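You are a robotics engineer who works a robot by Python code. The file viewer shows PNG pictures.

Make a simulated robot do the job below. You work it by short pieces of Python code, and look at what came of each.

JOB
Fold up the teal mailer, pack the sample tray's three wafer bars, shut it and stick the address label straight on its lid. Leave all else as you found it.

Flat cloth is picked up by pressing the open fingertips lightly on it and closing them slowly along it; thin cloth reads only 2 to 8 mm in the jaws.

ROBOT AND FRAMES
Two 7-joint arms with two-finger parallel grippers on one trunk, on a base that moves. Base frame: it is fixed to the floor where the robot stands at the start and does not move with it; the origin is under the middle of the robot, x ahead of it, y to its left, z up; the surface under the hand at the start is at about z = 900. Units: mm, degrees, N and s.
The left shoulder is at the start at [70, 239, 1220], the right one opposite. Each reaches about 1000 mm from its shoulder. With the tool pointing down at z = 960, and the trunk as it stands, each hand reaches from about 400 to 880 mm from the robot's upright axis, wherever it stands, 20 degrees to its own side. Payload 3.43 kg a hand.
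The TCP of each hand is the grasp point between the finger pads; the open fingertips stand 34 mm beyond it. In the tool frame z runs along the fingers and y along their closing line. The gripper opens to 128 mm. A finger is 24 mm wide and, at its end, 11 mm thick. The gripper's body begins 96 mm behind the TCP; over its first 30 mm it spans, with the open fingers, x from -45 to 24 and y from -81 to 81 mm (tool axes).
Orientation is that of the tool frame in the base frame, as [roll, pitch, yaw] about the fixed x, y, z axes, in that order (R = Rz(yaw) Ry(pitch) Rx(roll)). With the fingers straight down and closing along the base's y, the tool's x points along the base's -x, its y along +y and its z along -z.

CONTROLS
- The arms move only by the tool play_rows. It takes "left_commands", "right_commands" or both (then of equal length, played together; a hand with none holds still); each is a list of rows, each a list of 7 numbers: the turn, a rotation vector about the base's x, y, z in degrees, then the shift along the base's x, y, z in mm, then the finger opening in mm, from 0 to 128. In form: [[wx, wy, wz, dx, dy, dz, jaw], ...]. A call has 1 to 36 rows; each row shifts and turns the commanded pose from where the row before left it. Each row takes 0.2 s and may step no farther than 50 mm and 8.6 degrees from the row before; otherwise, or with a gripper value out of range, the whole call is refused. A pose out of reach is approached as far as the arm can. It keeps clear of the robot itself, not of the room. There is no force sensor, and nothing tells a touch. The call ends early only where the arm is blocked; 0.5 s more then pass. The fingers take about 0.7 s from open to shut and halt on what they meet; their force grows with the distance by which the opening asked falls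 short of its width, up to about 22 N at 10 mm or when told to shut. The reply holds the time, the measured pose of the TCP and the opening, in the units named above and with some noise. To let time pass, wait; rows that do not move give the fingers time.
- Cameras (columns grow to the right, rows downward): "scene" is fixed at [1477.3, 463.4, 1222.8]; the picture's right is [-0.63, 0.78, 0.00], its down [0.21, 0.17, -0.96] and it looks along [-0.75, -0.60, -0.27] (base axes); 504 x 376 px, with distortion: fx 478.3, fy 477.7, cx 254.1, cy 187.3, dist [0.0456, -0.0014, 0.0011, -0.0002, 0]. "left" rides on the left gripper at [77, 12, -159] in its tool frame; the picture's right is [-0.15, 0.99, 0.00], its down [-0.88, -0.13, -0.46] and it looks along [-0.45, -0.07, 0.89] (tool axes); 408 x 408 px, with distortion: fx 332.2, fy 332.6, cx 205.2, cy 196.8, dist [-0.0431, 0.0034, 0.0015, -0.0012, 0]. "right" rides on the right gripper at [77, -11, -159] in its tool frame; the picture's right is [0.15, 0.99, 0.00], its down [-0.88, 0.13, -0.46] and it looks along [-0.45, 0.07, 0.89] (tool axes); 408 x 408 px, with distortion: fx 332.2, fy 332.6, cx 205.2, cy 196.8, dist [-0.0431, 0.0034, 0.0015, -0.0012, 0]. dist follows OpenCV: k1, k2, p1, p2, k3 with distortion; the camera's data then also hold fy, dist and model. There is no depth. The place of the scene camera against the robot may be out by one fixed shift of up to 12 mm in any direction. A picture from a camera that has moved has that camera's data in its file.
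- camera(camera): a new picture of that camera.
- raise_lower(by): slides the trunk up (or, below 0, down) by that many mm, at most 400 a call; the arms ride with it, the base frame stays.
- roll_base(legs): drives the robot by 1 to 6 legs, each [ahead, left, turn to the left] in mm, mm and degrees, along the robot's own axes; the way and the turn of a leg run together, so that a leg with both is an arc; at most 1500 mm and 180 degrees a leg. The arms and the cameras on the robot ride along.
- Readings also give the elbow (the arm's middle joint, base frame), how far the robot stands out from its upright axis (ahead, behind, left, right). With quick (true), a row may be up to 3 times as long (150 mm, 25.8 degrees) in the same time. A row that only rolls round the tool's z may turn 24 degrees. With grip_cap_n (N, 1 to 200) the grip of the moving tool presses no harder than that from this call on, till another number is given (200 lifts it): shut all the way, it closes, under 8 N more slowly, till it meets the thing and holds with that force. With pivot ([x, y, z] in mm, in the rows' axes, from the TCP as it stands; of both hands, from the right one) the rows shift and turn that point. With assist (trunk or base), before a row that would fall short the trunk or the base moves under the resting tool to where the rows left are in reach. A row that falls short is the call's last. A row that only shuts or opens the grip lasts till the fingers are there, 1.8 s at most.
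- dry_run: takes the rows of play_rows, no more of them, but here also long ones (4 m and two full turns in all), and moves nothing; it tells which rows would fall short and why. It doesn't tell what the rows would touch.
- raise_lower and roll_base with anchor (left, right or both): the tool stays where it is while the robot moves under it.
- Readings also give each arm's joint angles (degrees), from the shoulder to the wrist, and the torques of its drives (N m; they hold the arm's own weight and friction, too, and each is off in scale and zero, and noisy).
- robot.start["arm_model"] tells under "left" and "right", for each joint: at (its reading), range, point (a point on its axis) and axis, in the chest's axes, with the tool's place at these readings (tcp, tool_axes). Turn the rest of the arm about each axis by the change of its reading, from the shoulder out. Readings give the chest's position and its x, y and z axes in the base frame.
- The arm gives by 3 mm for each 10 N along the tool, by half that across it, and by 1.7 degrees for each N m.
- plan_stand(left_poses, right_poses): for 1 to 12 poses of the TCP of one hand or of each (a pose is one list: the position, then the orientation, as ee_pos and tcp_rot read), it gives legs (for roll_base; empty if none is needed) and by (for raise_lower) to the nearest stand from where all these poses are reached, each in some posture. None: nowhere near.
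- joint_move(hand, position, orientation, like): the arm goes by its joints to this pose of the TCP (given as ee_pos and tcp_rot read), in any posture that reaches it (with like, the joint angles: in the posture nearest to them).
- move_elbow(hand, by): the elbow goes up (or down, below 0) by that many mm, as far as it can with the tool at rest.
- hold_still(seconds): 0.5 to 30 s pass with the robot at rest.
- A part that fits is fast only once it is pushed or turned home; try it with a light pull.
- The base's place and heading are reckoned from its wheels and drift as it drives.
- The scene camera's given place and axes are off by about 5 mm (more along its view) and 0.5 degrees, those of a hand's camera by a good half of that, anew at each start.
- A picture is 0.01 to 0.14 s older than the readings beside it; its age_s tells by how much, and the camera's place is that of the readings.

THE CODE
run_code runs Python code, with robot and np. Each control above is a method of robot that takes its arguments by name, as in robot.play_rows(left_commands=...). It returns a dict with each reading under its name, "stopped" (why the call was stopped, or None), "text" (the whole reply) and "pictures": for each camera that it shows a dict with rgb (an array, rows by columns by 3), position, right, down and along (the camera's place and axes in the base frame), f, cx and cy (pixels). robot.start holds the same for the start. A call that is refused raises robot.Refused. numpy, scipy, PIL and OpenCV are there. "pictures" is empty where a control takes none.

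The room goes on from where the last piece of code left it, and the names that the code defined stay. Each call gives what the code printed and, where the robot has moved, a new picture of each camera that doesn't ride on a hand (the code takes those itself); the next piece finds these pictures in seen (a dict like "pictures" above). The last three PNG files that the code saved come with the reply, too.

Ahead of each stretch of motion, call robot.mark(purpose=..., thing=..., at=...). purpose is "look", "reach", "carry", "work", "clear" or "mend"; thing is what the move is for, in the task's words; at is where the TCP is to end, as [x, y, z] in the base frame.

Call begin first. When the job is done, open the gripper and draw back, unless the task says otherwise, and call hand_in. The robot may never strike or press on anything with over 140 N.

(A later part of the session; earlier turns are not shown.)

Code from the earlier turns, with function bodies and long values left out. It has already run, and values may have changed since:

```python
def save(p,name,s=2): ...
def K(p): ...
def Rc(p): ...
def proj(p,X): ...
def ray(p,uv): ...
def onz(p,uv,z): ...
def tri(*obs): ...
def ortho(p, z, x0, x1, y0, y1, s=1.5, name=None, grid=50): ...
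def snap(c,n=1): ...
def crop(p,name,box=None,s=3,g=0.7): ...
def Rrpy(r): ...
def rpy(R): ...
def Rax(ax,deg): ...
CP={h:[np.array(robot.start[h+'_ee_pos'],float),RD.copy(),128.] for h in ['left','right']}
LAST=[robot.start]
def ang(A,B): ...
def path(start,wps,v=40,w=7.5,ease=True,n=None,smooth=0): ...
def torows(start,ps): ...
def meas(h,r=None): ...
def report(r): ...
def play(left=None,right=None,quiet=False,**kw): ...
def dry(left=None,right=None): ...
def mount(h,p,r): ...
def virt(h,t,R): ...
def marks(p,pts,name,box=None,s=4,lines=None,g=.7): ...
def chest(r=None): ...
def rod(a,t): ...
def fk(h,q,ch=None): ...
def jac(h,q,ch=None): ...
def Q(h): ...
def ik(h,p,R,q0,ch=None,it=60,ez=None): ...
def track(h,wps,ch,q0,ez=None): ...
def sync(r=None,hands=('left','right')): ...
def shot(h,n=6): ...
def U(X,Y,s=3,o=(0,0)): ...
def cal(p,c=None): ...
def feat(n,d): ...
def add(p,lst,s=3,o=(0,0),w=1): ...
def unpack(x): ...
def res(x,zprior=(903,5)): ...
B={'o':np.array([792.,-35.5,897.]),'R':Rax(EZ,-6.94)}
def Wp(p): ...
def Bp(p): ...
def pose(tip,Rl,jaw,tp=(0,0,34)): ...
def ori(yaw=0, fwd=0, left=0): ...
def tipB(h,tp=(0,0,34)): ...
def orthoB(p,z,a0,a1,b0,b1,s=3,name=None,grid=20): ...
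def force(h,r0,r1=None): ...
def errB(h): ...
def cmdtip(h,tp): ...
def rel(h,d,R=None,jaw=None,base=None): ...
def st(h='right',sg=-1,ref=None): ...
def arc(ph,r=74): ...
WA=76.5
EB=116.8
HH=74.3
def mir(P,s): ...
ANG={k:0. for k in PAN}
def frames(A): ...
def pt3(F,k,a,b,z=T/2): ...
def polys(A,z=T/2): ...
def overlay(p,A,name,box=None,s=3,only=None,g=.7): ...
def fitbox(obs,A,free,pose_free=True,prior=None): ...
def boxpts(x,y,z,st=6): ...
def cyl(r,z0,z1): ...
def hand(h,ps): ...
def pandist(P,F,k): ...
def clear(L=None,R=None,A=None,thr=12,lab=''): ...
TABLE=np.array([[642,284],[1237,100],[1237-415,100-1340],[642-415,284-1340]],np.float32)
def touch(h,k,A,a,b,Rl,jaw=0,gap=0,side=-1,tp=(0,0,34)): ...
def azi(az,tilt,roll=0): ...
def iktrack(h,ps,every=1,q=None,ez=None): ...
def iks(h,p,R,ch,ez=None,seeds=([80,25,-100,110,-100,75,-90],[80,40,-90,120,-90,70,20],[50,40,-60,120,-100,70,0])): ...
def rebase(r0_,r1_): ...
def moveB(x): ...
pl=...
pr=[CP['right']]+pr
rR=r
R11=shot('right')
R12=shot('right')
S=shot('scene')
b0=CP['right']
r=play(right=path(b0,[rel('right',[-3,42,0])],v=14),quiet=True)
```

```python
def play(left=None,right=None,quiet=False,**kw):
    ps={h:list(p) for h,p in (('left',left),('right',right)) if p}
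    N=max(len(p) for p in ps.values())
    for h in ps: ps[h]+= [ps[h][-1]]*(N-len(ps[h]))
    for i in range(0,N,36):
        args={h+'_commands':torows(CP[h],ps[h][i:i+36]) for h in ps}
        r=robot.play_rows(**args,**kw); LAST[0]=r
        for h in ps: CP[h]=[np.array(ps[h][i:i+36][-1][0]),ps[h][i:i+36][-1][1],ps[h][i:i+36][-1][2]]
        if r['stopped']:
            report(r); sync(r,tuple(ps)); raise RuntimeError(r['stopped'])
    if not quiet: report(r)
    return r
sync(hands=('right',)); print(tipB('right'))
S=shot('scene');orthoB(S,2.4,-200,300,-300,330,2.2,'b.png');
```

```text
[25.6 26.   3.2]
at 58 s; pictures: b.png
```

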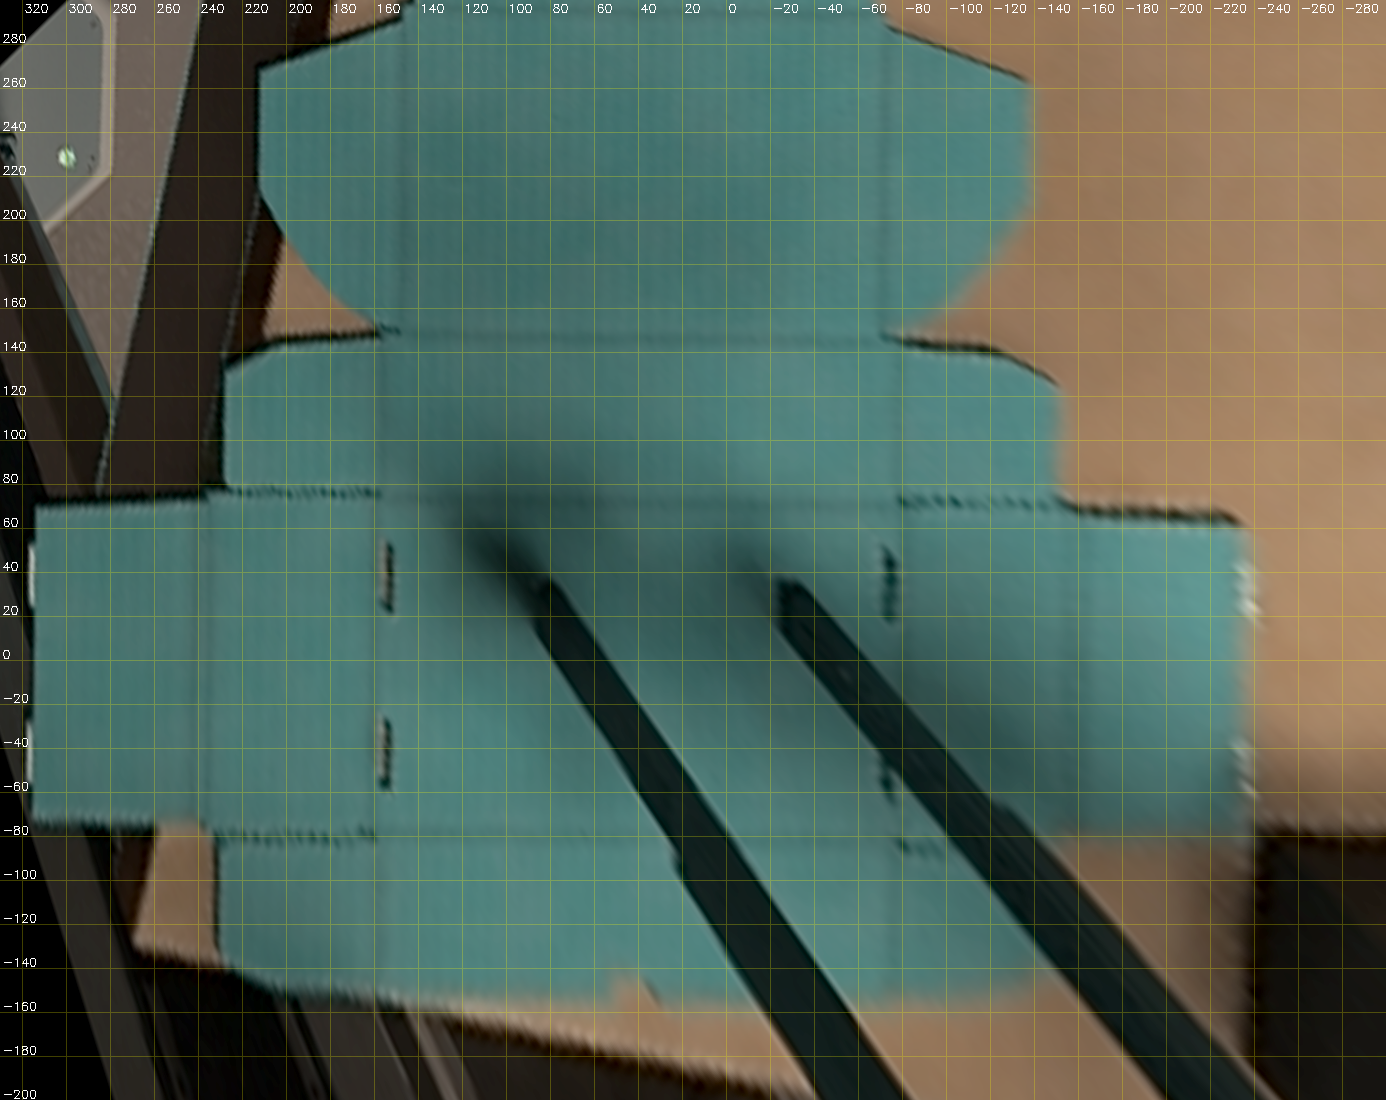

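```python
b0=rel('right',[0,0,-7])
r=play(right=[b0]+path(b0,[rel('right',[-12,12,0],base=b0),rel('right',[-56,14,0],base=b0)],v=13),quiet=True); print(errB('right'),tipB('right'))
S=shot('scene');orthoB(S,2.4,-220,300,-300,330,2.2,'b.png');R13=shot('right');L6=shot('left');crop(R13,'a.png',None,3);crop(L6,'c.png',None,3);
```

```text
[3.1 0.1 6.7] [-27.   40.1   2.9]
at 60 s; pictures: scene, b.png, a.png, c.png
```

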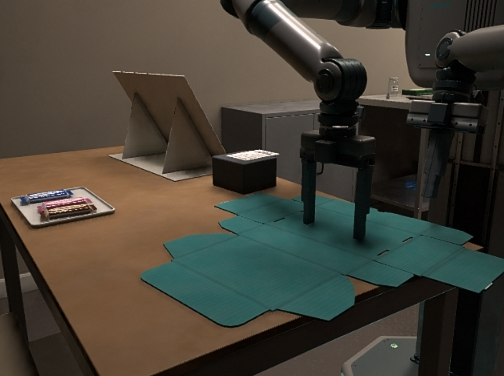

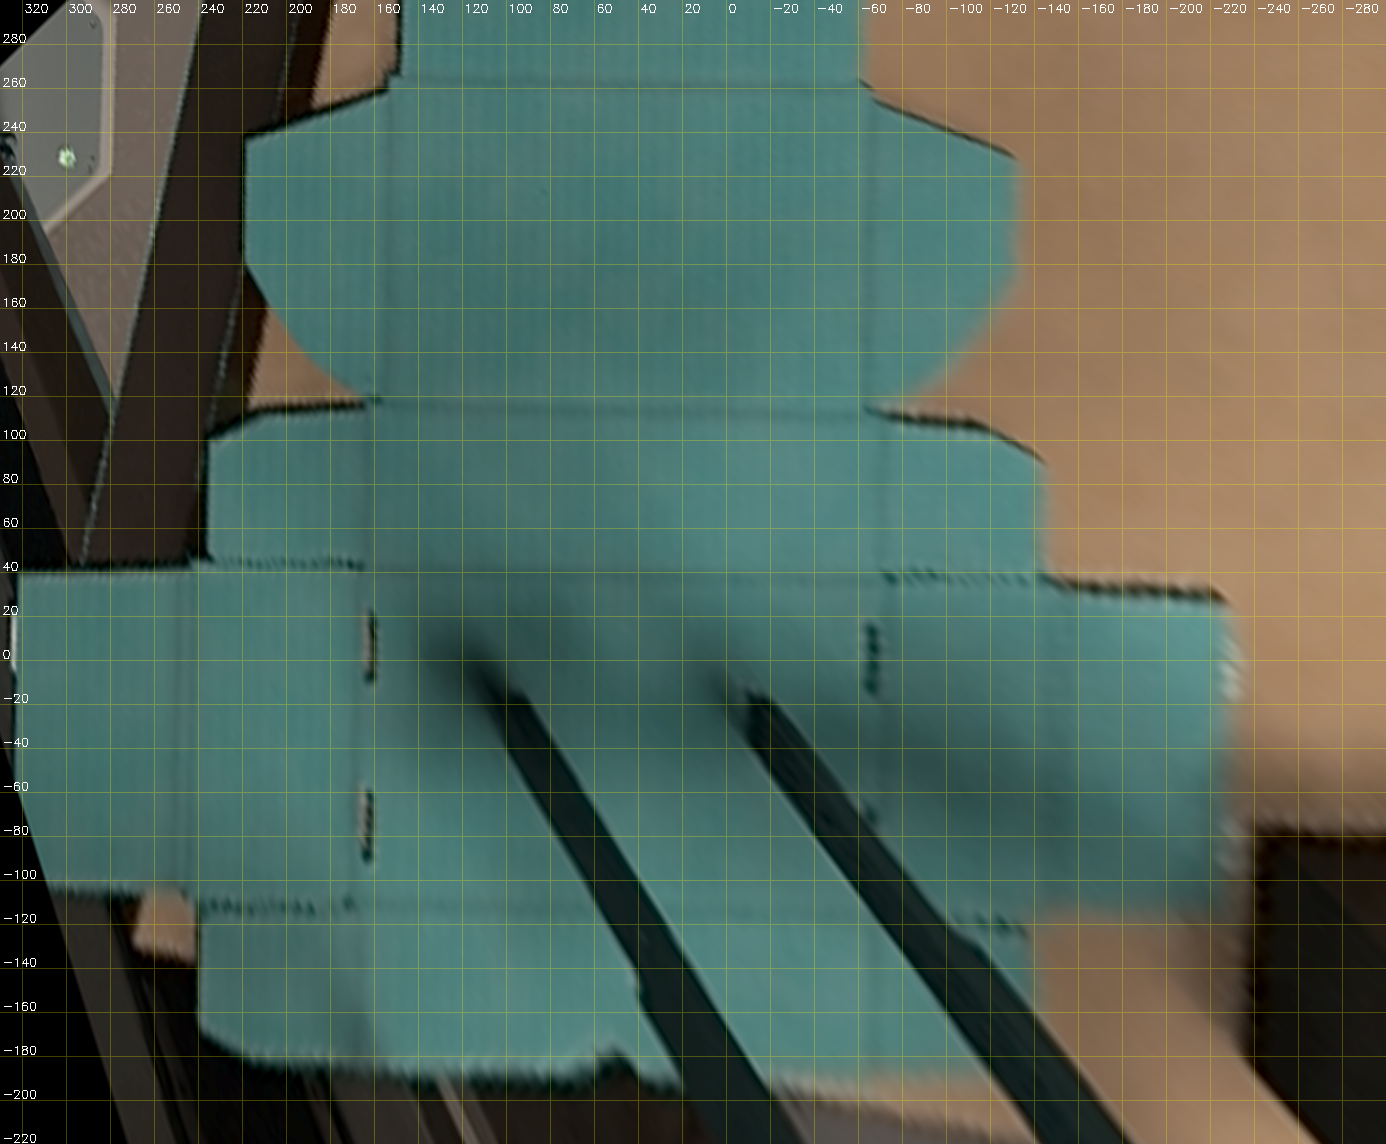

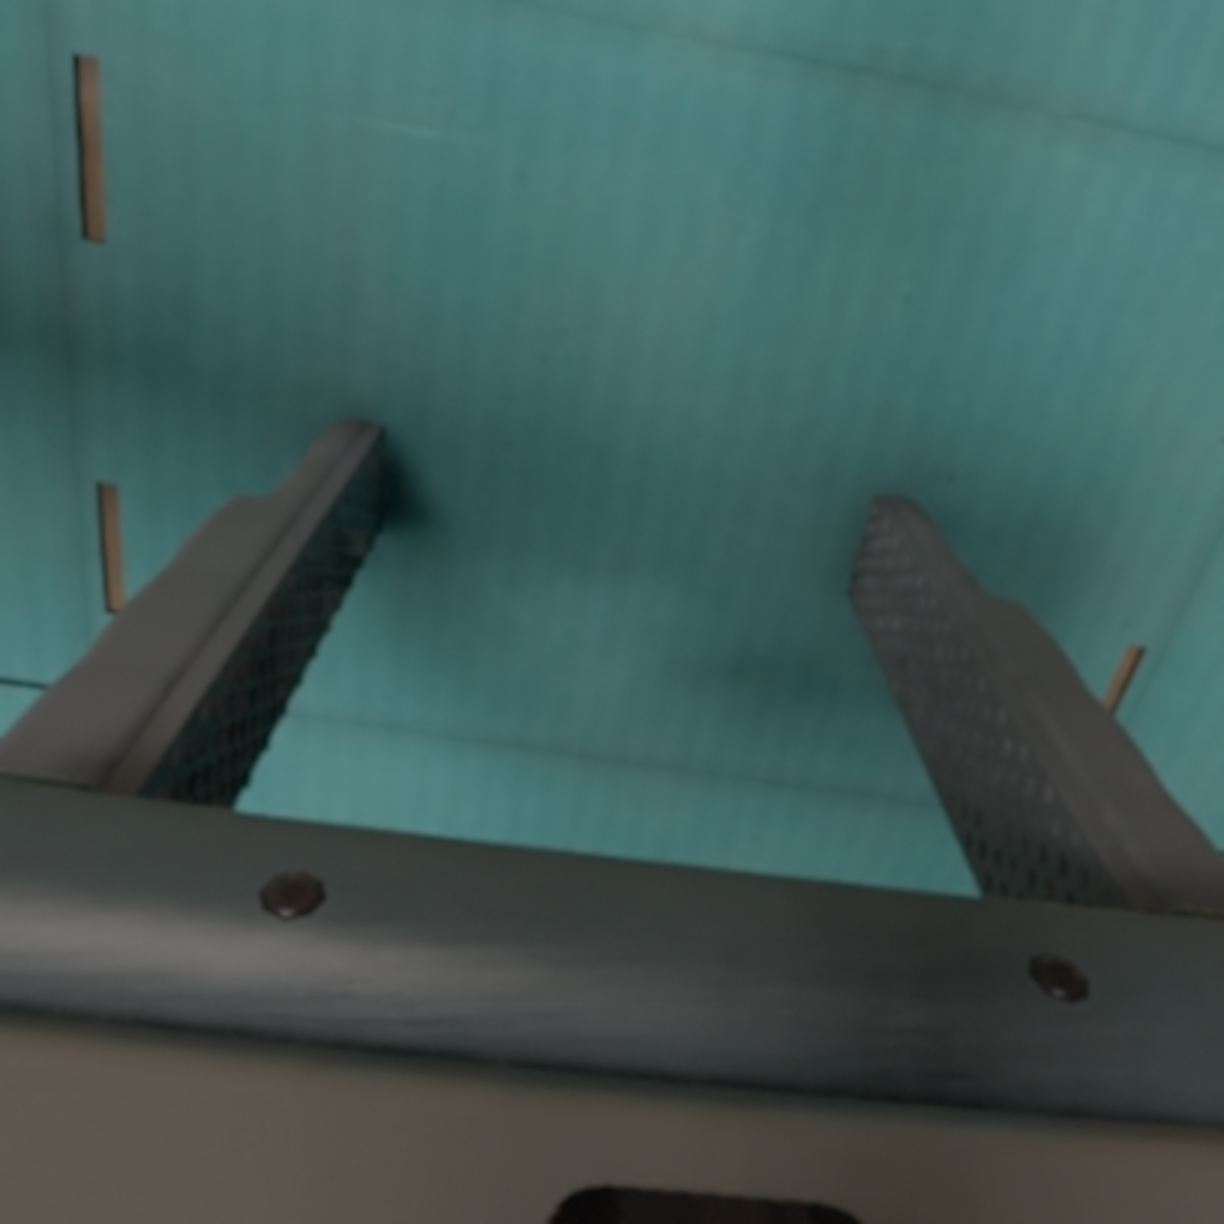

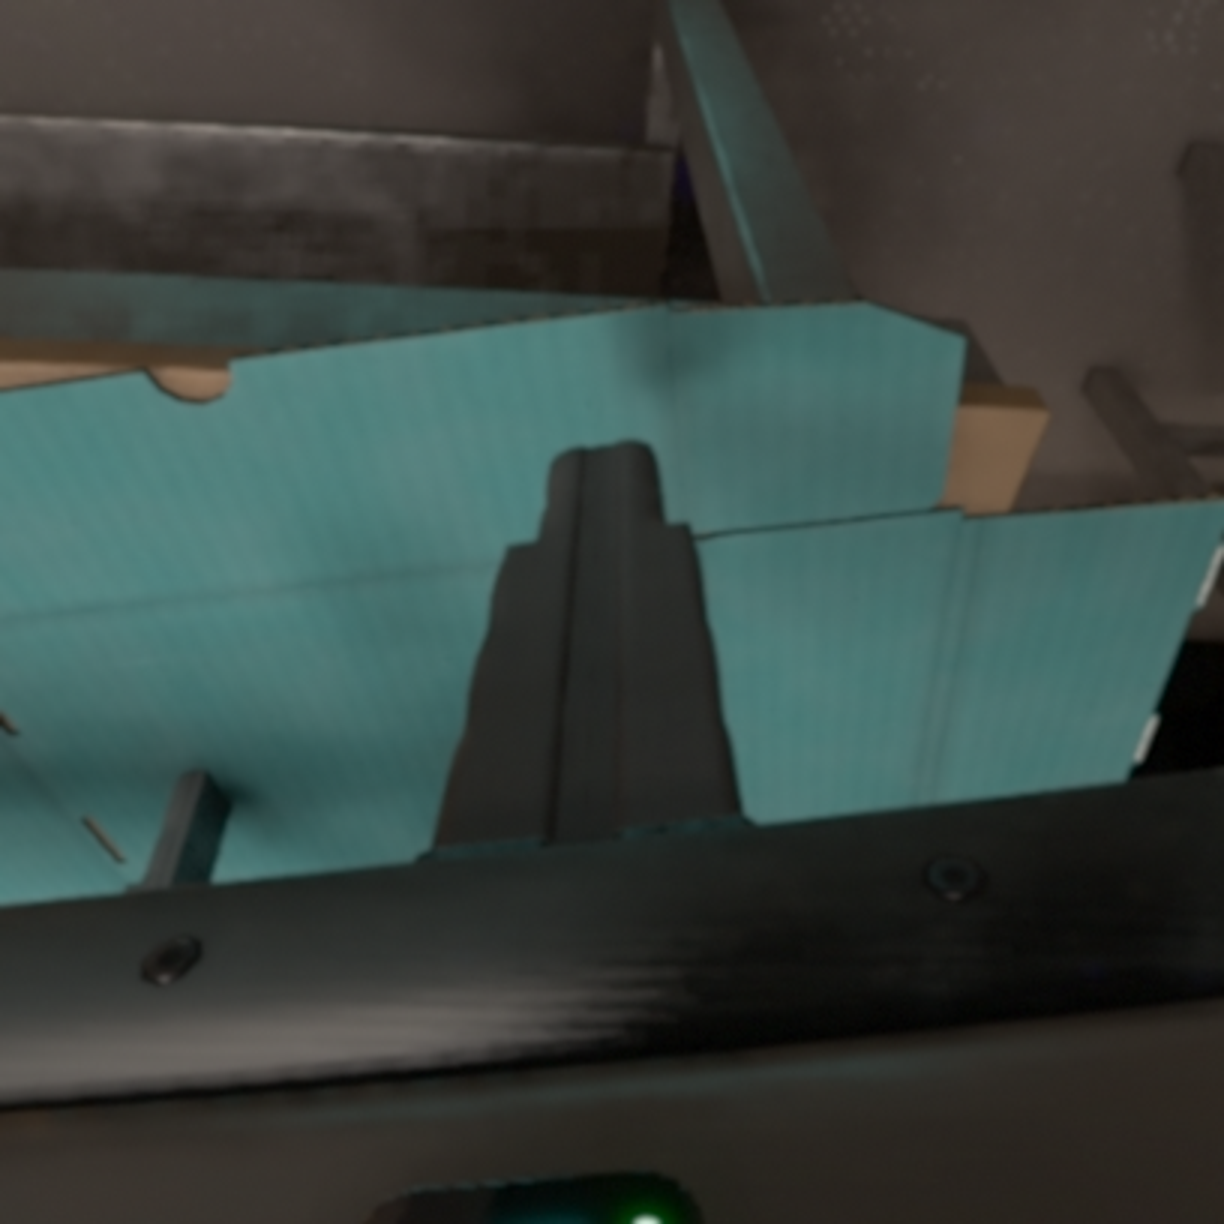

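```python
ob1=[(R13,'base',-56,-114.2,U(86,56)),(R13,'base',-24.7,-114.2,U(94,240)),(R13,'base',24.7,-114.2,U(108,484)),(R13,'base',56,-114.2,U(116,611)),(R13,'base',24.7,114.2,U(1135,648))]
ob2=[(L6,'front',-WA-HH,11,U(231,360)),(L6,'front',-WA-HH,-11,U(145,370)),(L6,'front',-WA-HH,EB,U(665,302)),(L6,'fearL',-134,189,U(966,340)),(L6,'outL',-78,194.5,U(963,510)),(L6,'base',24.7,-114.2,U(86,819)),(L6,'base',56,-114.2,U(121,860)),(L6,'inL',71,274.5,U(1128,778))]
fitbox(ob1,ANG,[]);fitbox(ob2,ANG,[]);x=fitbox(ob1+ob2,ANG,[]);moveB(x)
print('holder',tipB('right'),'left',tipB('left'),errB('left'), [Bp([*t,900]) for t in TABLE[:2]])
Rf=azi(-8,34)
phs=(0,12,25,40,55,70,85,100,112,120)
rad=lambda ph: np.interp(ph,[0,25,55,120],[66,66,60,58])
arcs=[touch('left','front',{'front':ph},-WA-rad(ph),88,Rf) for ph in phs]
hold=[meas('right')[0],meas('right')[1],100]
for ph,p in zip(phs,arcs): print(ph,Bp(p[0]+p[1]@[0,0,34]),end=' ');clear(p,hold,{'front':ph},thr=10)
t0=Bp(arcs[0][0]+arcs[0][1]@[0,0,34])
appr=[pose([-180,92,15],azi(-6,24),0),pose(t0+[-26,0,-6],Rf,0),pose(t0+[-3,0,-7],Rf,0)]
pa=path(CP['left'],appr,v=22)
for p in pa: clear(p,None,thr=12,lab=Bp(p[0]+p[1]@[0,0,34]))
dry(pa+arcs); iktrack('left',pa+arcs,3);
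```

```text
shift [-38.2  46.6  -1.4] {} res [ 0.5  0.7  0.4 -0.  -0.2 -0.7 -0.4  0.2 -0.5 -0.7]
shift [-39.3  48.8  -1.1] {} res [ 0.6 -0.2  0.5  0.3  0.3  0.6 -0.7 -2.7 -0.9 -1.   0.5 -0.9  1.5  0.4 -2.2  2.9]
shift [-38.8  47.5  -1.3] {} res [ 2.   0.1  1.9 -0.6  1.3 -1.1  1.1 -0.1  1.3 -1.6 -0.4  0.6 -0.4  1.  -0.9  1.7 -2.1 -1.5 -2.3 -0.1 -0.5 -0.7  0.5  0.6 -3.6  3.6]
B [723.5  57.6 900. ] -6.59
holder [11.9 -7.2  2.9] left [-136.9  100.8   54.7] [1.5 1.4 4.7] [array([-106.9,  215.5,    0. ]), array([505.3, 101. ,   0. ])]
0 [-142.5   88.   -35.9]  l.f+-front:0 l.f+-table:2 l.f--front:1 l.f--table:1 r.f+-base:0 r.f+-table:3 r.f--base:0 r.f--table:3 hands:139
12 [-146.6   88.   -11. ]  l.f+-front:0 l.f+-table:6 l.f--front:0 l.f--table:5 r.f+-base:0 r.f+-table:3 r.f--base:0 r.f--table:3 hands:130
25 [-145.3   88.     9.9]  l.f+-front:0 l.f--front:1 r.f+-base:0 r.f+-table:3 r.f--base:0 r.f--table:3 hands:121
40 [-136.2   88.    28.1]  l.f+-front:0 l.f--front:1 r.f+-base:0 r.f+-table:3 r.f--base:0 r.f--table:3 hands:108
55 [-123.    88.    41.9]  l.f+-front:0 l.f--front:1 r.f+-base:0 r.f+-table:3 r.f--base:0 r.f--table:3 hands:96
70 [-110.2   88.    52.3]  l.f+-front:0 l.f--front:1 r.f+-base:0 r.f+-table:3 r.f--base:0 r.f--table:3 hands:84
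85 [-94.7  88.   58.9]  l.f+-front:0 l.f--front:2 r.f+-base:0 r.f+-table:3 r.f--base:0 r.f--table:3 hands:68
100 [-77.4  88.   60.9]  l.f+-front:0 l.f--front:2 r.f+-base:0 r.f+-table:3 r.f--base:0 r.f--table:3 hands:50
112 [-63.2  88.   58.7]  l.f+-front:0 l.f--front:1 r.f+-base:0 r.f+-table:3 r.f--base:0 r.f--table:3 hands:37
120 [-54.2  88.   55.3]  l.f+-front:0 l.f--front:1 r.f+-base:0 r.f+-table:3 r.f--base:0 r.f--table:3 hands:30
[-145.5   98.2   43.9] 
[-159.8   95.7   31.9] 
[-174.2   93.1   19.9] 
[-177.7   91.2    3.5] 
[-173.7   89.9  -15.7] 
[-169.9   88.5  -34.9] 
[-155.7   88.   -42.5] 
[-145.5   88.   -42.9] l.f+-front:6 l.f+-table:5 l.f--front:8 l.f--table:4
left hand would fall short: row 2, 3, 4 (row 2: joint 4 at its end (1 is at the shoulder); short by 11.0 mm and 2.0 degrees; another posture of the arm reaches the last pose; with assist the robot looks for a place from which the rows are in reach)
l 0 e11 [  79   26 -109  141 -130   92  -59] [ 684  467 1254]
l 1 e31 [  79   24 -114  141 -137   94  -56] [ 686  452 1244]
l 2 e47 [  77   22 -119  141 -143   96  -53] [ 687  435 1232]
l 3 e44 [  76   19 -124  141 -151   98  -52] [ 685  422 1217]
l 4 e27 [  74   18 -129  141 -158   99  -50] [ 681  414 1201]
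l 5 e14 [  75   14 -137  141 -161   98  -44] [ 685  384 1204]
l 6 e20 [  77   12 -140  140 -161   96  -42] [ 690  374 1217]
l 7 e18 [  78   13 -139  139 -161   94  -43] [ 691  381 1223]
l 8 e15 [  78   14 -137  139 -161   94  -45] [ 691  389 1224]
l 9 e14 [  78   16 -133  141 -161   97  -47] [ 690  400 1226]
l 10 e35 [  79   17 -131  141 -159   99  -48] [ 693  404 1238]
l 11 e44 [  82   18 -129  141 -156   98  -50] [ 696  411 1256]
l 12 e44 [  84   20 -126  141 -153   96  -52] [ 697  422 1271]
l 13 e39 [  85   21 -124  141 -151   95  -54] [ 697  432 1282]
l 14 e27 [  86   23 -122  141 -150   93  -57] [ 695  445 1288]
l 15 e8 [  86   25 -120  141 -149   90  -61] [ 692  457 1289]
l 17 e0 [  86   26 -119  138 -148   87  -64] [ 690  467 1292]
at 60 s; pictures: scene
```

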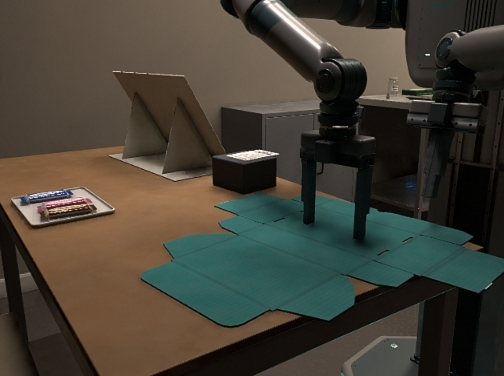

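```python
orthoB(L6,0,-190,0,-60,260,4,'a.png',10)
print([Bp(p) for p in onz(cal(L6),[U(0,364),U(200,371),U(970,402),U(1048,410),U(1015,510)],900)])
for az in (0,15,30):
  for tilt in (22,28,34):
    Rf=azi(az,tilt,-az*.6); out=[]
    for p in (pose([-178,95,10],Rf,0),touch('left','front',{'front':0},-WA-67,95,Rf),touch('left','front',{'front':25},-WA-66,95,Rf),touch('left','front',{'front':55},-WA-60,95,Rf)):
        q,e,pts=ik('left',p[0],p[1],Q('left'),None,60); out.append('e%.0f q4 %.0f q5 %.0f'%(e,q[3],q[4]))
    print(az,tilt,out)
```

```text
[array([-157.8,  -45.3,    0. ]), array([-148.8,    2.3,    0. ]), array([-113.3,  194.5,    0. ]), array([-108. ,  215.7,    0. ]), array([-74.5, 212.2,   0. ])]
0 22 ['e34 q4 141 q5 -142', 'e0 q4 135 q5 -149', 'e1 q4 141 q5 -141', 'e1 q4 141 q5 -135']
0 28 ['e47 q4 141 q5 -148', 'e0 q4 138 q5 -155', 'e17 q4 141 q5 -148', 'e20 q4 141 q5 -142']
0 34 ['e51 q4 141 q5 -153', 'e0 q4 139 q5 -161', 'e26 q4 141 q5 -153', 'e33 q4 141 q5 -149']
15 22 ['e11 q4 141 q5 -134', 'e0 q4 132 q5 -144', 'e0 q4 138 q5 -136', 'e0 q4 139 q5 -130']
15 28 ['e16 q4 141 q5 -137', 'e0 q4 134 q5 -148', 'e0 q4 140 q5 -141', 'e0 q4 140 q5 -135']
15 34 ['e15 q4 141 q5 -138', 'e0 q4 135 q5 -152', 'e0 q4 140 q5 -145', 'e0 q4 141 q5 -140']
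30 22 ['e0 q4 139 q5 -129', 'e0 q4 128 q5 -138', 'e0 q4 135 q5 -130', 'e0 q4 135 q5 -124']
30 28 ['e0 q4 139 q5 -131', 'e0 q4 129 q5 -140', 'e0 q4 135 q5 -133', 'e0 q4 136 q5 -127']
30 34 ['e0 q4 138 q5 -129', 'e0 q4 129 q5 -141', 'e0 q4 135 q5 -132', 'e0 q4 135 q5 -129']
at 60 s; pictures: a.png
```

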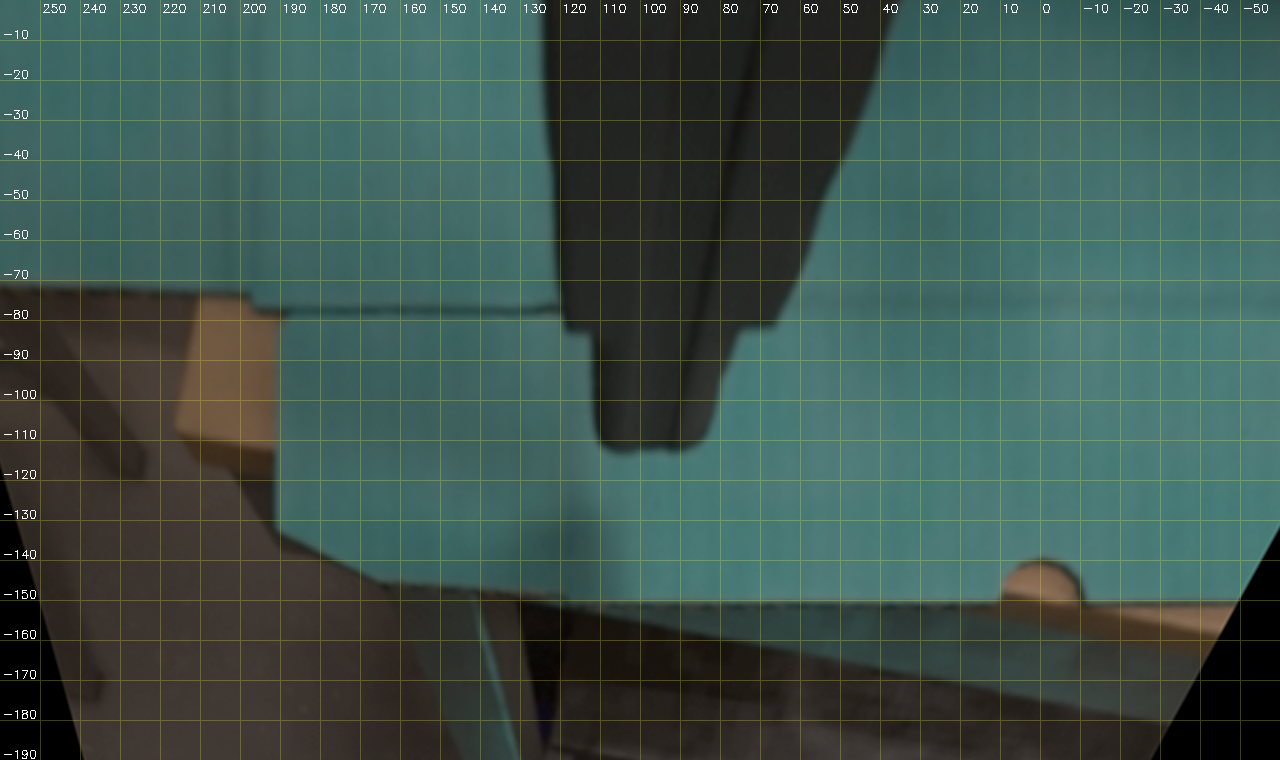

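```python
CP['left'][0]=meas('left')[0].copy()
def Rfw(ph): az=np.interp(ph,[0,50,110],[25,25,-4]); return azi(az,34,-az*.85)
phs=(0,12,25,40,55,70,85,98,110,118)
rad=lambda ph: np.interp(ph,[0,25,55,120],[66,66,60,58])
arcs=[touch('left','front',{'front':ph},-WA-rad(ph),96,Rfw(ph)) for ph in phs]
for ph,p in zip(phs,arcs): print(ph,Bp(p[0]+p[1]@[0,0,34]),end=' ');clear(p,hold,{'front':ph},thr=10)
t0=Bp(arcs[0][0]+arcs[0][1]@[0,0,34])
appr=[pose([-176,97,12],azi(25,26,-21),0),pose(t0+[-24,0,-2],Rfw(0),0),pose(t0+[-3,0,-6],Rfw(0),0)]
pa=path(CP['left'],appr,v=22)
for p in pa: clear(p,None,thr=14,lab=Bp(p[0]+p[1]@[0,0,34]))
pb=path(pa[-1],arcs,v=17)
dry(pa+pb); iktrack('left',pa+pb,4);print(len(pa),len(pb))
```

```text
0 [-142.5   96.   -36.6]  l.f+-front:0 l.f+-table:3 l.f--front:0 l.f--table:0 r.f+-base:0 r.f+-table:3 r.f--base:0 r.f--table:3 hands:118
12 [-146.8   96.   -11.9]  l.f+-front:0 l.f+-table:7 l.f--front:0 l.f--table:4 r.f+-base:0 r.f+-table:3 r.f--base:0 r.f--table:3 hands:110
25 [-145.2   96.    10. ]  l.f+-front:0 l.f--front:0 r.f+-base:0 r.f+-table:3 r.f--base:0 r.f--table:3 hands:99
40 [-136.1   96.    28.2]  l.f+-front:0 l.f--front:0 r.f+-base:0 r.f+-table:3 r.f--base:0 r.f--table:3 hands:85
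55 [-122.4   96.    42.3]  l.f+-front:0 l.f--front:0 r.f+-base:0 r.f+-table:3 r.f--base:0 r.f--table:3 hands:72
70 [-109.3   96.    52.6]  l.f+-front:0 l.f+-fearL:10 l.f--front:0 r.f+-base:0 r.f+-table:3 r.f--base:0 r.f--table:3 hands:65
85 [-93.7  96.   59. ]  l.f+-front:0 l.f+-fearL:10 l.f--front:0 r.f+-base:0 r.f+-table:3 r.f--base:0 r.f--table:3 hands:52
98 [-78.5  96.   60.7]  l.f+-front:0 l.f+-fearL:10 l.f--front:0 r.f+-base:0 r.f+-table:3 r.f--base:0 r.f--table:3 hands:40
110 [-64.6  96.   58.9]  l.f+-front:0 l.f+-fearL:10 l.f--front:0 r.f+-base:0 r.f+-table:3 r.f--base:0 r.f--table:3 hands:32
118 [-55.6  96.   55.9]  l.f+-front:0 l.f+-fearL:10 l.f--front:0 r.f+-base:0 r.f+-table:3 r.f--base:0 r.f--table:3 hands:25
[-143.   100.2   47.9] 
[-155.1   99.1   34.5] 
[-167.3   97.9   21.3] 
[-175.    96.9    6.5] 
[-171.4   96.5  -12.2] l.f+-front:12 l.f--front:12
[-167.9   96.2  -30.9] 
[-155.2   96.   -40.7] l.f+-front:13 l.f--front:13 l.f--table:12
[-145.5   96.   -42.6] l.f+-front:6 l.f+-table:6 l.f--front:6 l.f--table:3
every row is in reach
l 0 e4 [  81   25 -109  141 -127   93  -58] [ 688  457 1261]
l 1 e6 [  81   19 -115  141 -129   96  -50] [ 696  417 1260]
l 2 e2 [  82   13 -121  141 -130   99  -41] [ 700  371 1261]
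l 4 e0 [  78    7 -127  137 -135  104  -35] [ 692  326 1228]
l 8 e0 [  78    5 -131  132 -138  102  -36] [ 691  313 1229]
l 12 e0 [  86    5 -127  138 -130  102  -35] [ 702  310 1287]
l 16 e0 [  93   16 -128  141 -143   90  -44] [ 705  397 1340]
l 18 e0 [  93   21 -128  139 -147   84  -49] [ 700  434 1338]
8 11
at 60 s; pictures: scene
```

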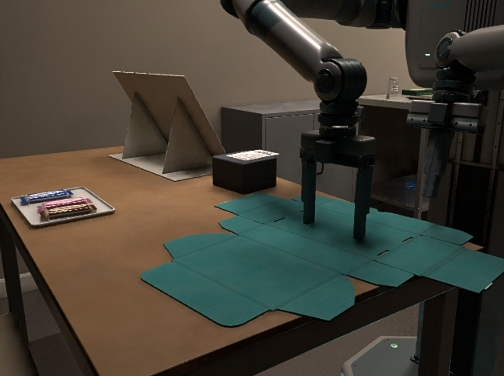

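```python
rad=lambda ph: np.interp(ph,[0,25,55,120],[72.5,69,60,58])
arcs=[touch('left','front',{'front':ph},-WA-rad(ph),96,Rfw(ph)) for ph in phs]
t0=Bp(arcs[0][0]+arcs[0][1]@[0,0,34]);print(t0)
appr=[pose([-176,97,12],azi(25,26,-21),0),pose(t0+[-18,0,-2],Rfw(0),0),pose(t0+[-2,0,-4],Rfw(0),0)]
pa=path(CP['left'],appr,v=22)
for p in pa[-3:]: clear(p,None,thr=14,lab=Bp(p[0]+p[1]@[0,0,34]))
pb=path(pa[-1],arcs,v=17)
robot.mark(purpose='work',thing='front wall of the mailer',at=list(pb[-1][0]))
r=play(left=pa+pb); print(errB('left'),tipB('left'),errB('right'))
L7=shot('left',3);S=shot('scene',3);crop(L7,'a.png',None,2.5);crop(S,'b.png',(200,120,504,340),4.5);
```

```text
[-149.    96.   -25.7]
[-170.    96.4  -14.4] l.f+-front:12 l.f--front:12
[-161.1   96.   -28.5] l.f+-front:12 l.f--front:12
[-151.    96.   -29.7] l.f+-front:4 l.f+-table:11 l.f--front:4 l.f--table:8
left pos [658.2 162.8 983.9] err [-2.3 -0.1 -0.1] rot err [ 0.   0.2 -0.2] gap 0.0 q [  89   24 -123  140 -147   88  -53] elbow [ 693  449 1312]
right pos [734.1  49.3 936.9] err [ 3.  -0.   6.7] rot err [-0.1 -0.6 -0.1] gap 99.3 q [  93   11 -120   96  -91   60  -97] elbow [ 633 -230 1344]
clock 64.1 stopped None chest [182.3, 125.0, 1334.8]
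[-2.3 -0.4 -0.1] [-58.1  95.6  55.6] [2.9 0.3 6.7]
at 64 s; pictures: scene, a.png, b.png
```

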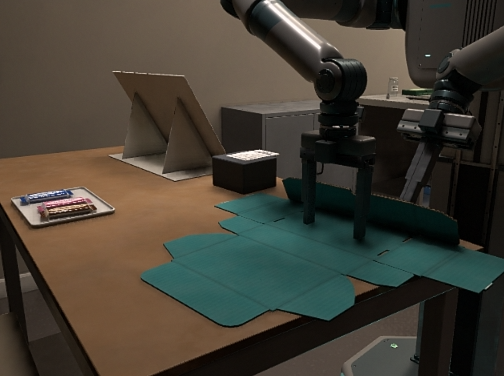

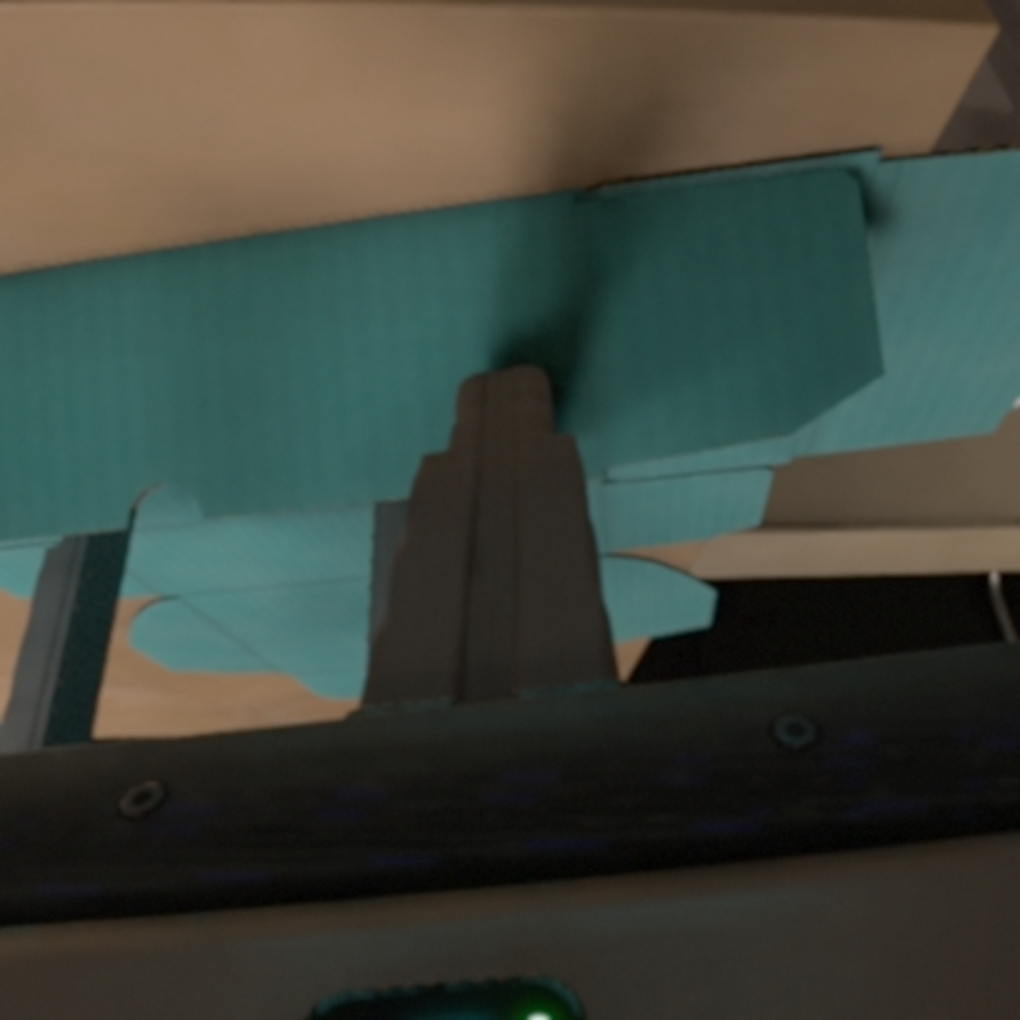

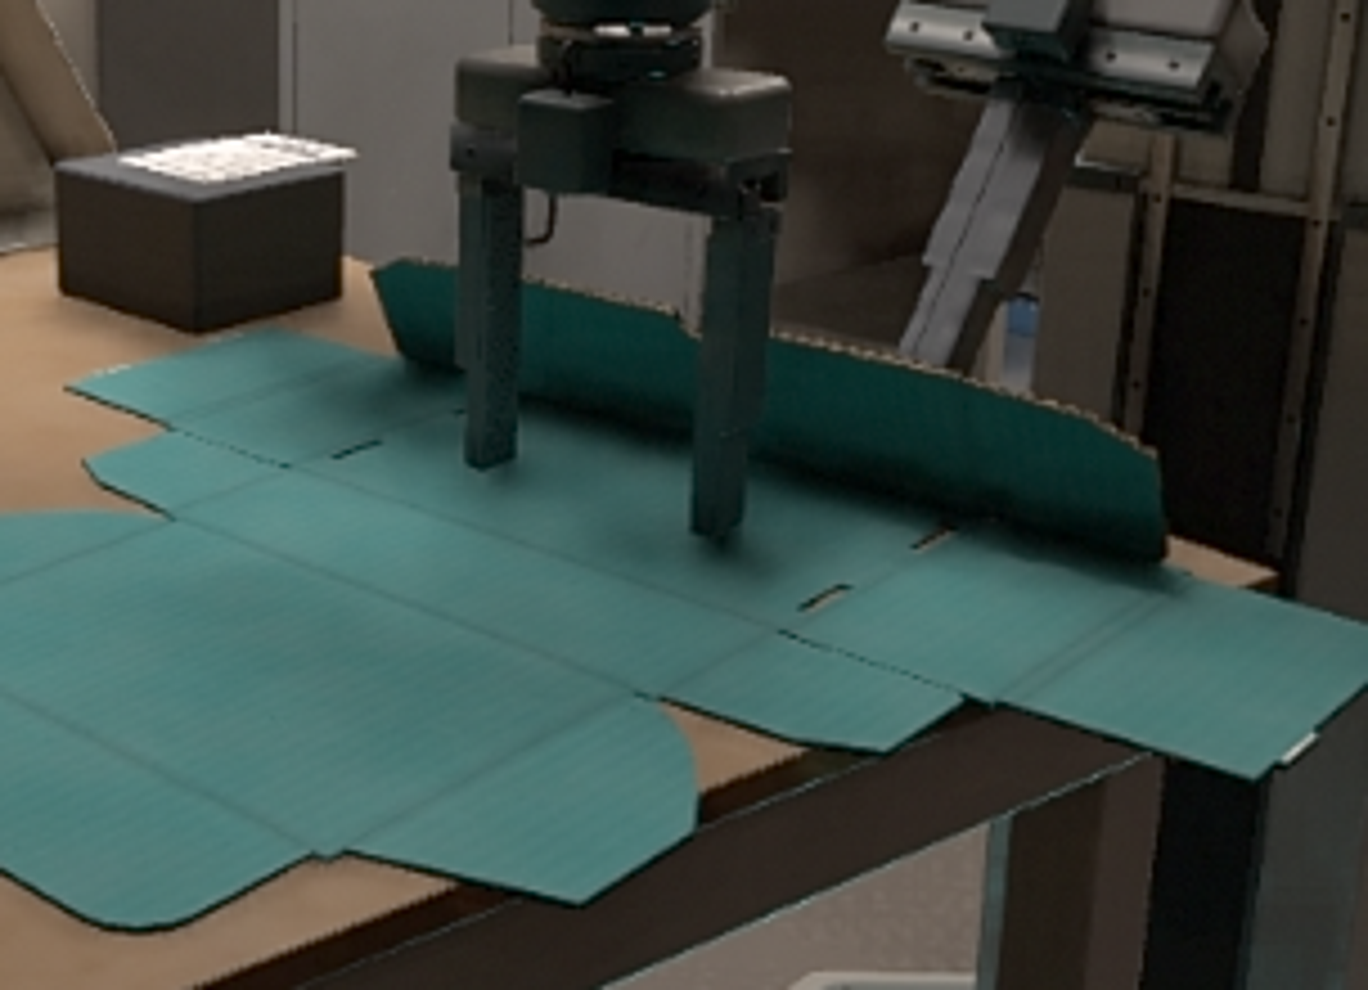

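```python
ob=[(L7,'front',-WA-HH,11,U(203,517,2.5)),(L7,'front',-WA-HH,-11,U(130,526,2.5)),(L7,'fearL',-134,189,U(884,373,2.5)),(L7,'outL',-78,194.5,U(880,150,2.5)),(L7,'inL',71,274.5,U(997,430,2.5)),(L7,'wingL',270,174,U(712,627,2.5))]
fitbox(ob,{'front':113},['front'])
robot.mark(purpose='clear',thing='front wall of the mailer',at=list(pose([-112,100,56],azi(10,32,-8),0)[0]))
r=play(left=path(CP['left'],[pose([-112,100,56],azi(10,32,-8),0)],v=18),quiet=True); print(errB('left'))
L8=shot('left',3);S=shot('scene',3);crop(L8,'a.png',None,2.5);overlay(S,{'front':90},'b.png',(200,120,504,340),4.5)
```

```text
shift [-0.5  0.7  0.2] {'front': np.float64(115.9)} res [ 0.8  0.9 -0.6  0.7  1.   1.6 -0.5 -1.9 -0.6  0.3 -0.6 -1.3]
[ 1.4 -2.4  1. ]
at 66 s; pictures: scene, a.png, b.png
```

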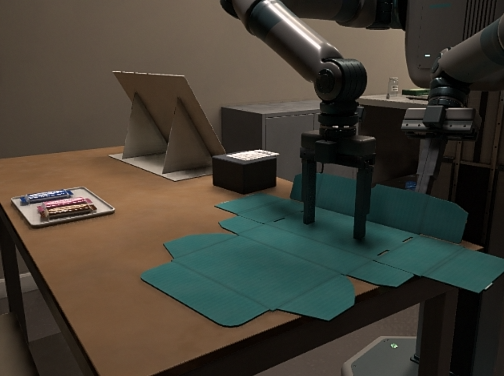

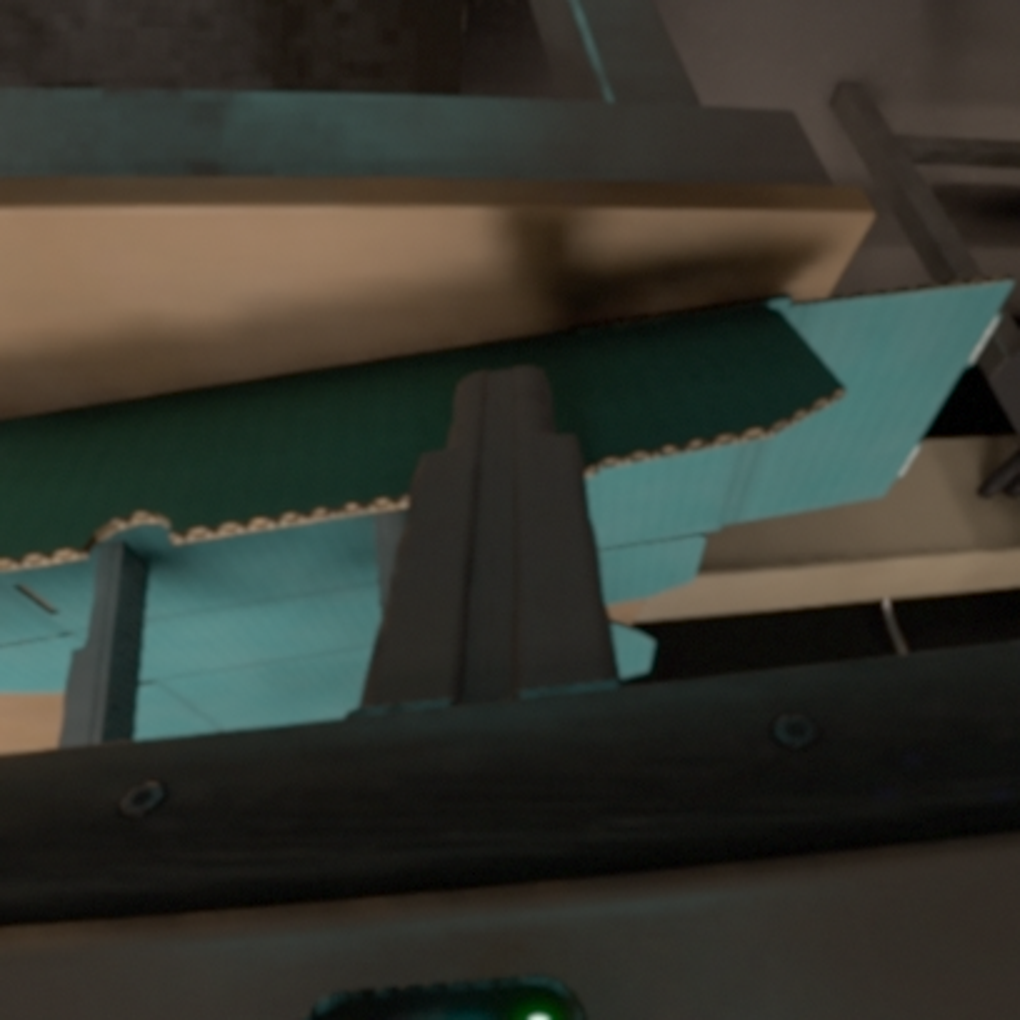

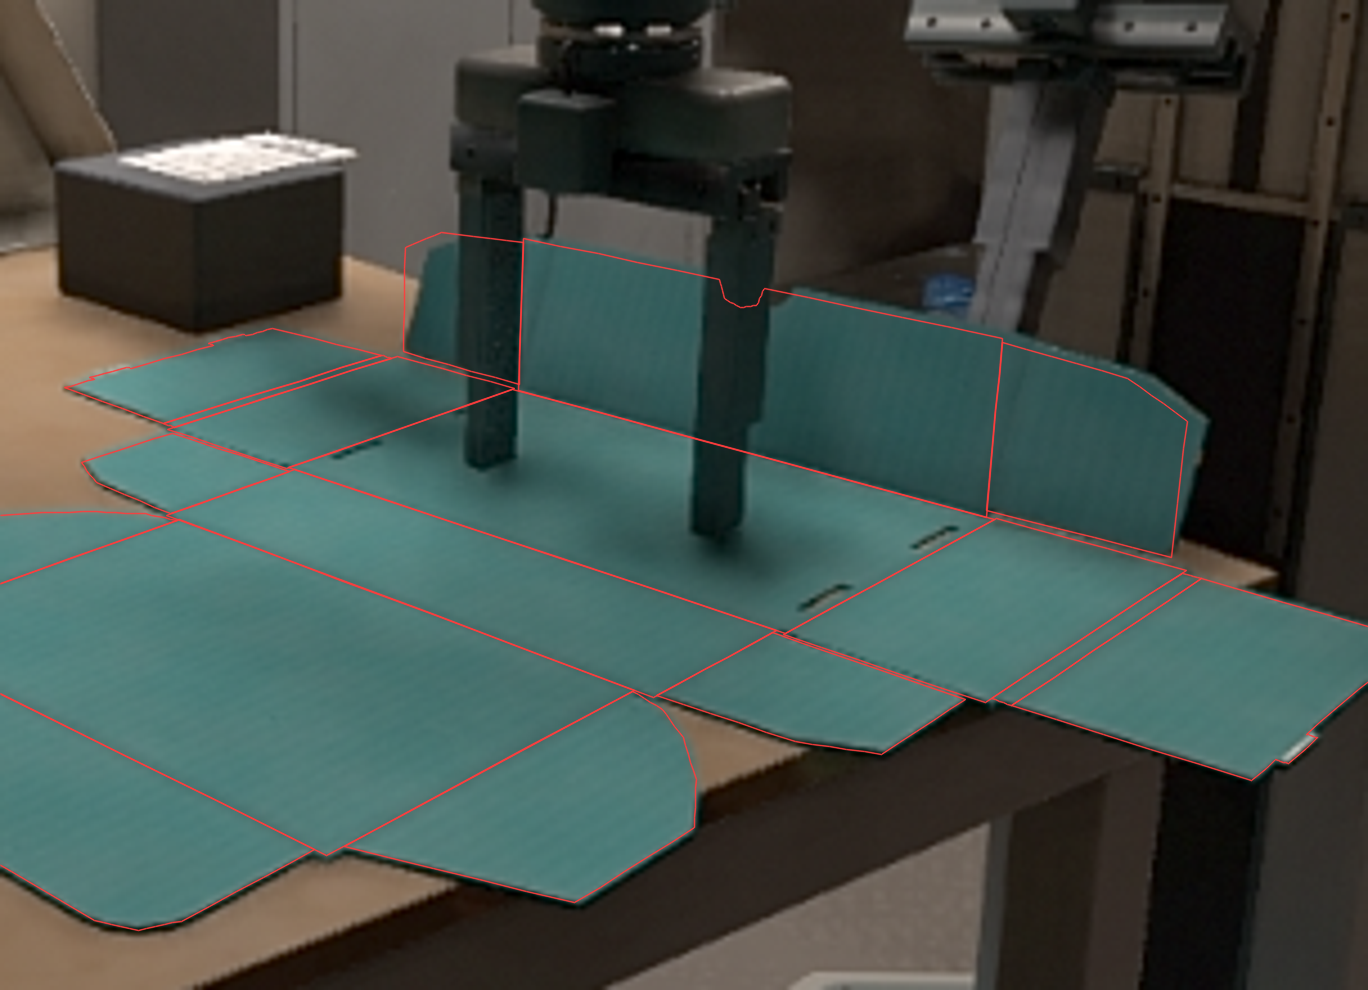

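```python
ob=[(L8,'front',-WA-HH,11,U(173,541,2.5)),(L8,'front',-WA-HH,-11,U(86,552,2.5)),(L8,'fearL',-134,189,U(844,391,2.5)),(L8,'outL',-78,194.5,U(790,297,2.5)),(L8,'inL',71,274.5,U(886,495,2.5)),(L8,'inL',-71,274.5,U(1012,282,2.5)),(L8,'wingL',270,174,U(653,672,2.5)),(L8,'base',56,-114.2,U(56,612,2.5))]
fitbox(ob,{'front':80},['front'])
overlay(L8,{'front':75},'a.png',None,3); print(tipB('left'))
clear([*meas('left'),0],None,{'front':74})
```

```text
shift [0.9 1.4 0.2] {'front': np.float64(68.7)} res [-0.2 -0.8 -0.2  0.5  1.   0.8 -0.9  0.4 -0.8  0.3  0.7 -1.3 -1.7 -1.1  1.3  0.8]
[-110.7   97.5   56.9]
 l.f+-front:5 l.f+-fearL:10 l.f--front:4
at 66 s; pictures: a.png
```

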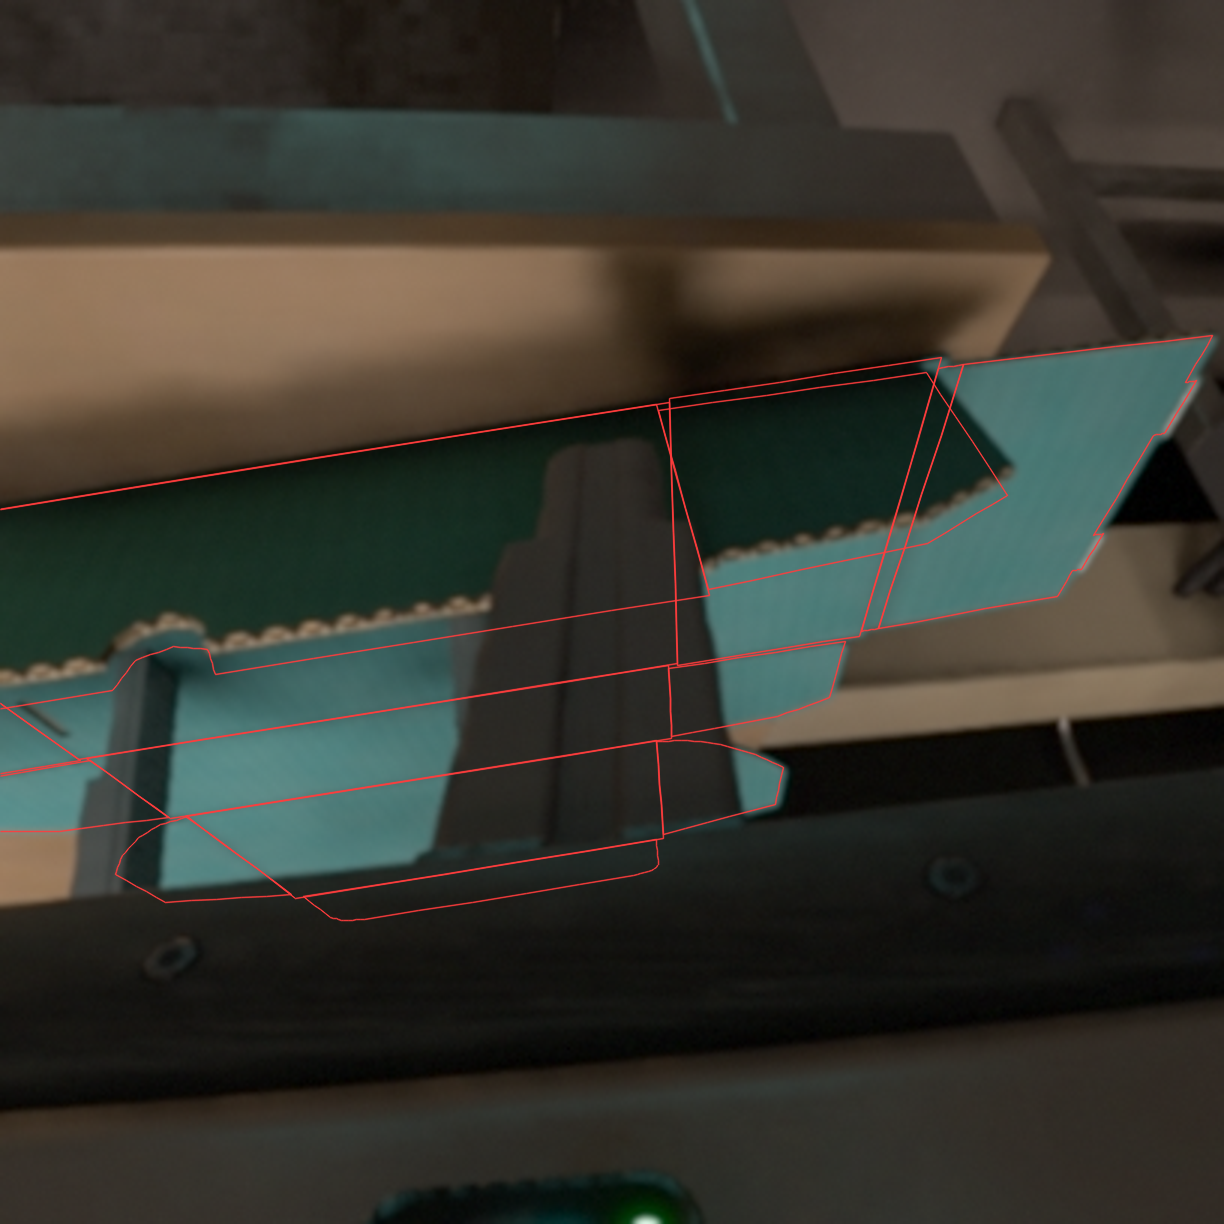

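```python
r=play(left=path(CP['left'],[pose([-132,102,42],azi(20,28,-16),0),pose([-152,104,26],azi(25,26,-21),0)],v=18),quiet=True); print(errB('left'),tipB('left'))
L9=shot('left',3);S=shot('scene',3);overlay(L9,{'front':50},'a.png',None,3,only=['front','fearL','outL','inL']);overlay(S,{'front':50},'b.png',(200,120,504,340),4.5,only=['front','fearL','fearR'])
```

```text
[ 0.2 -1.6  0.6] [-151.7  102.4   26.7]
at 67 s; pictures: scene, a.png, b.png
```

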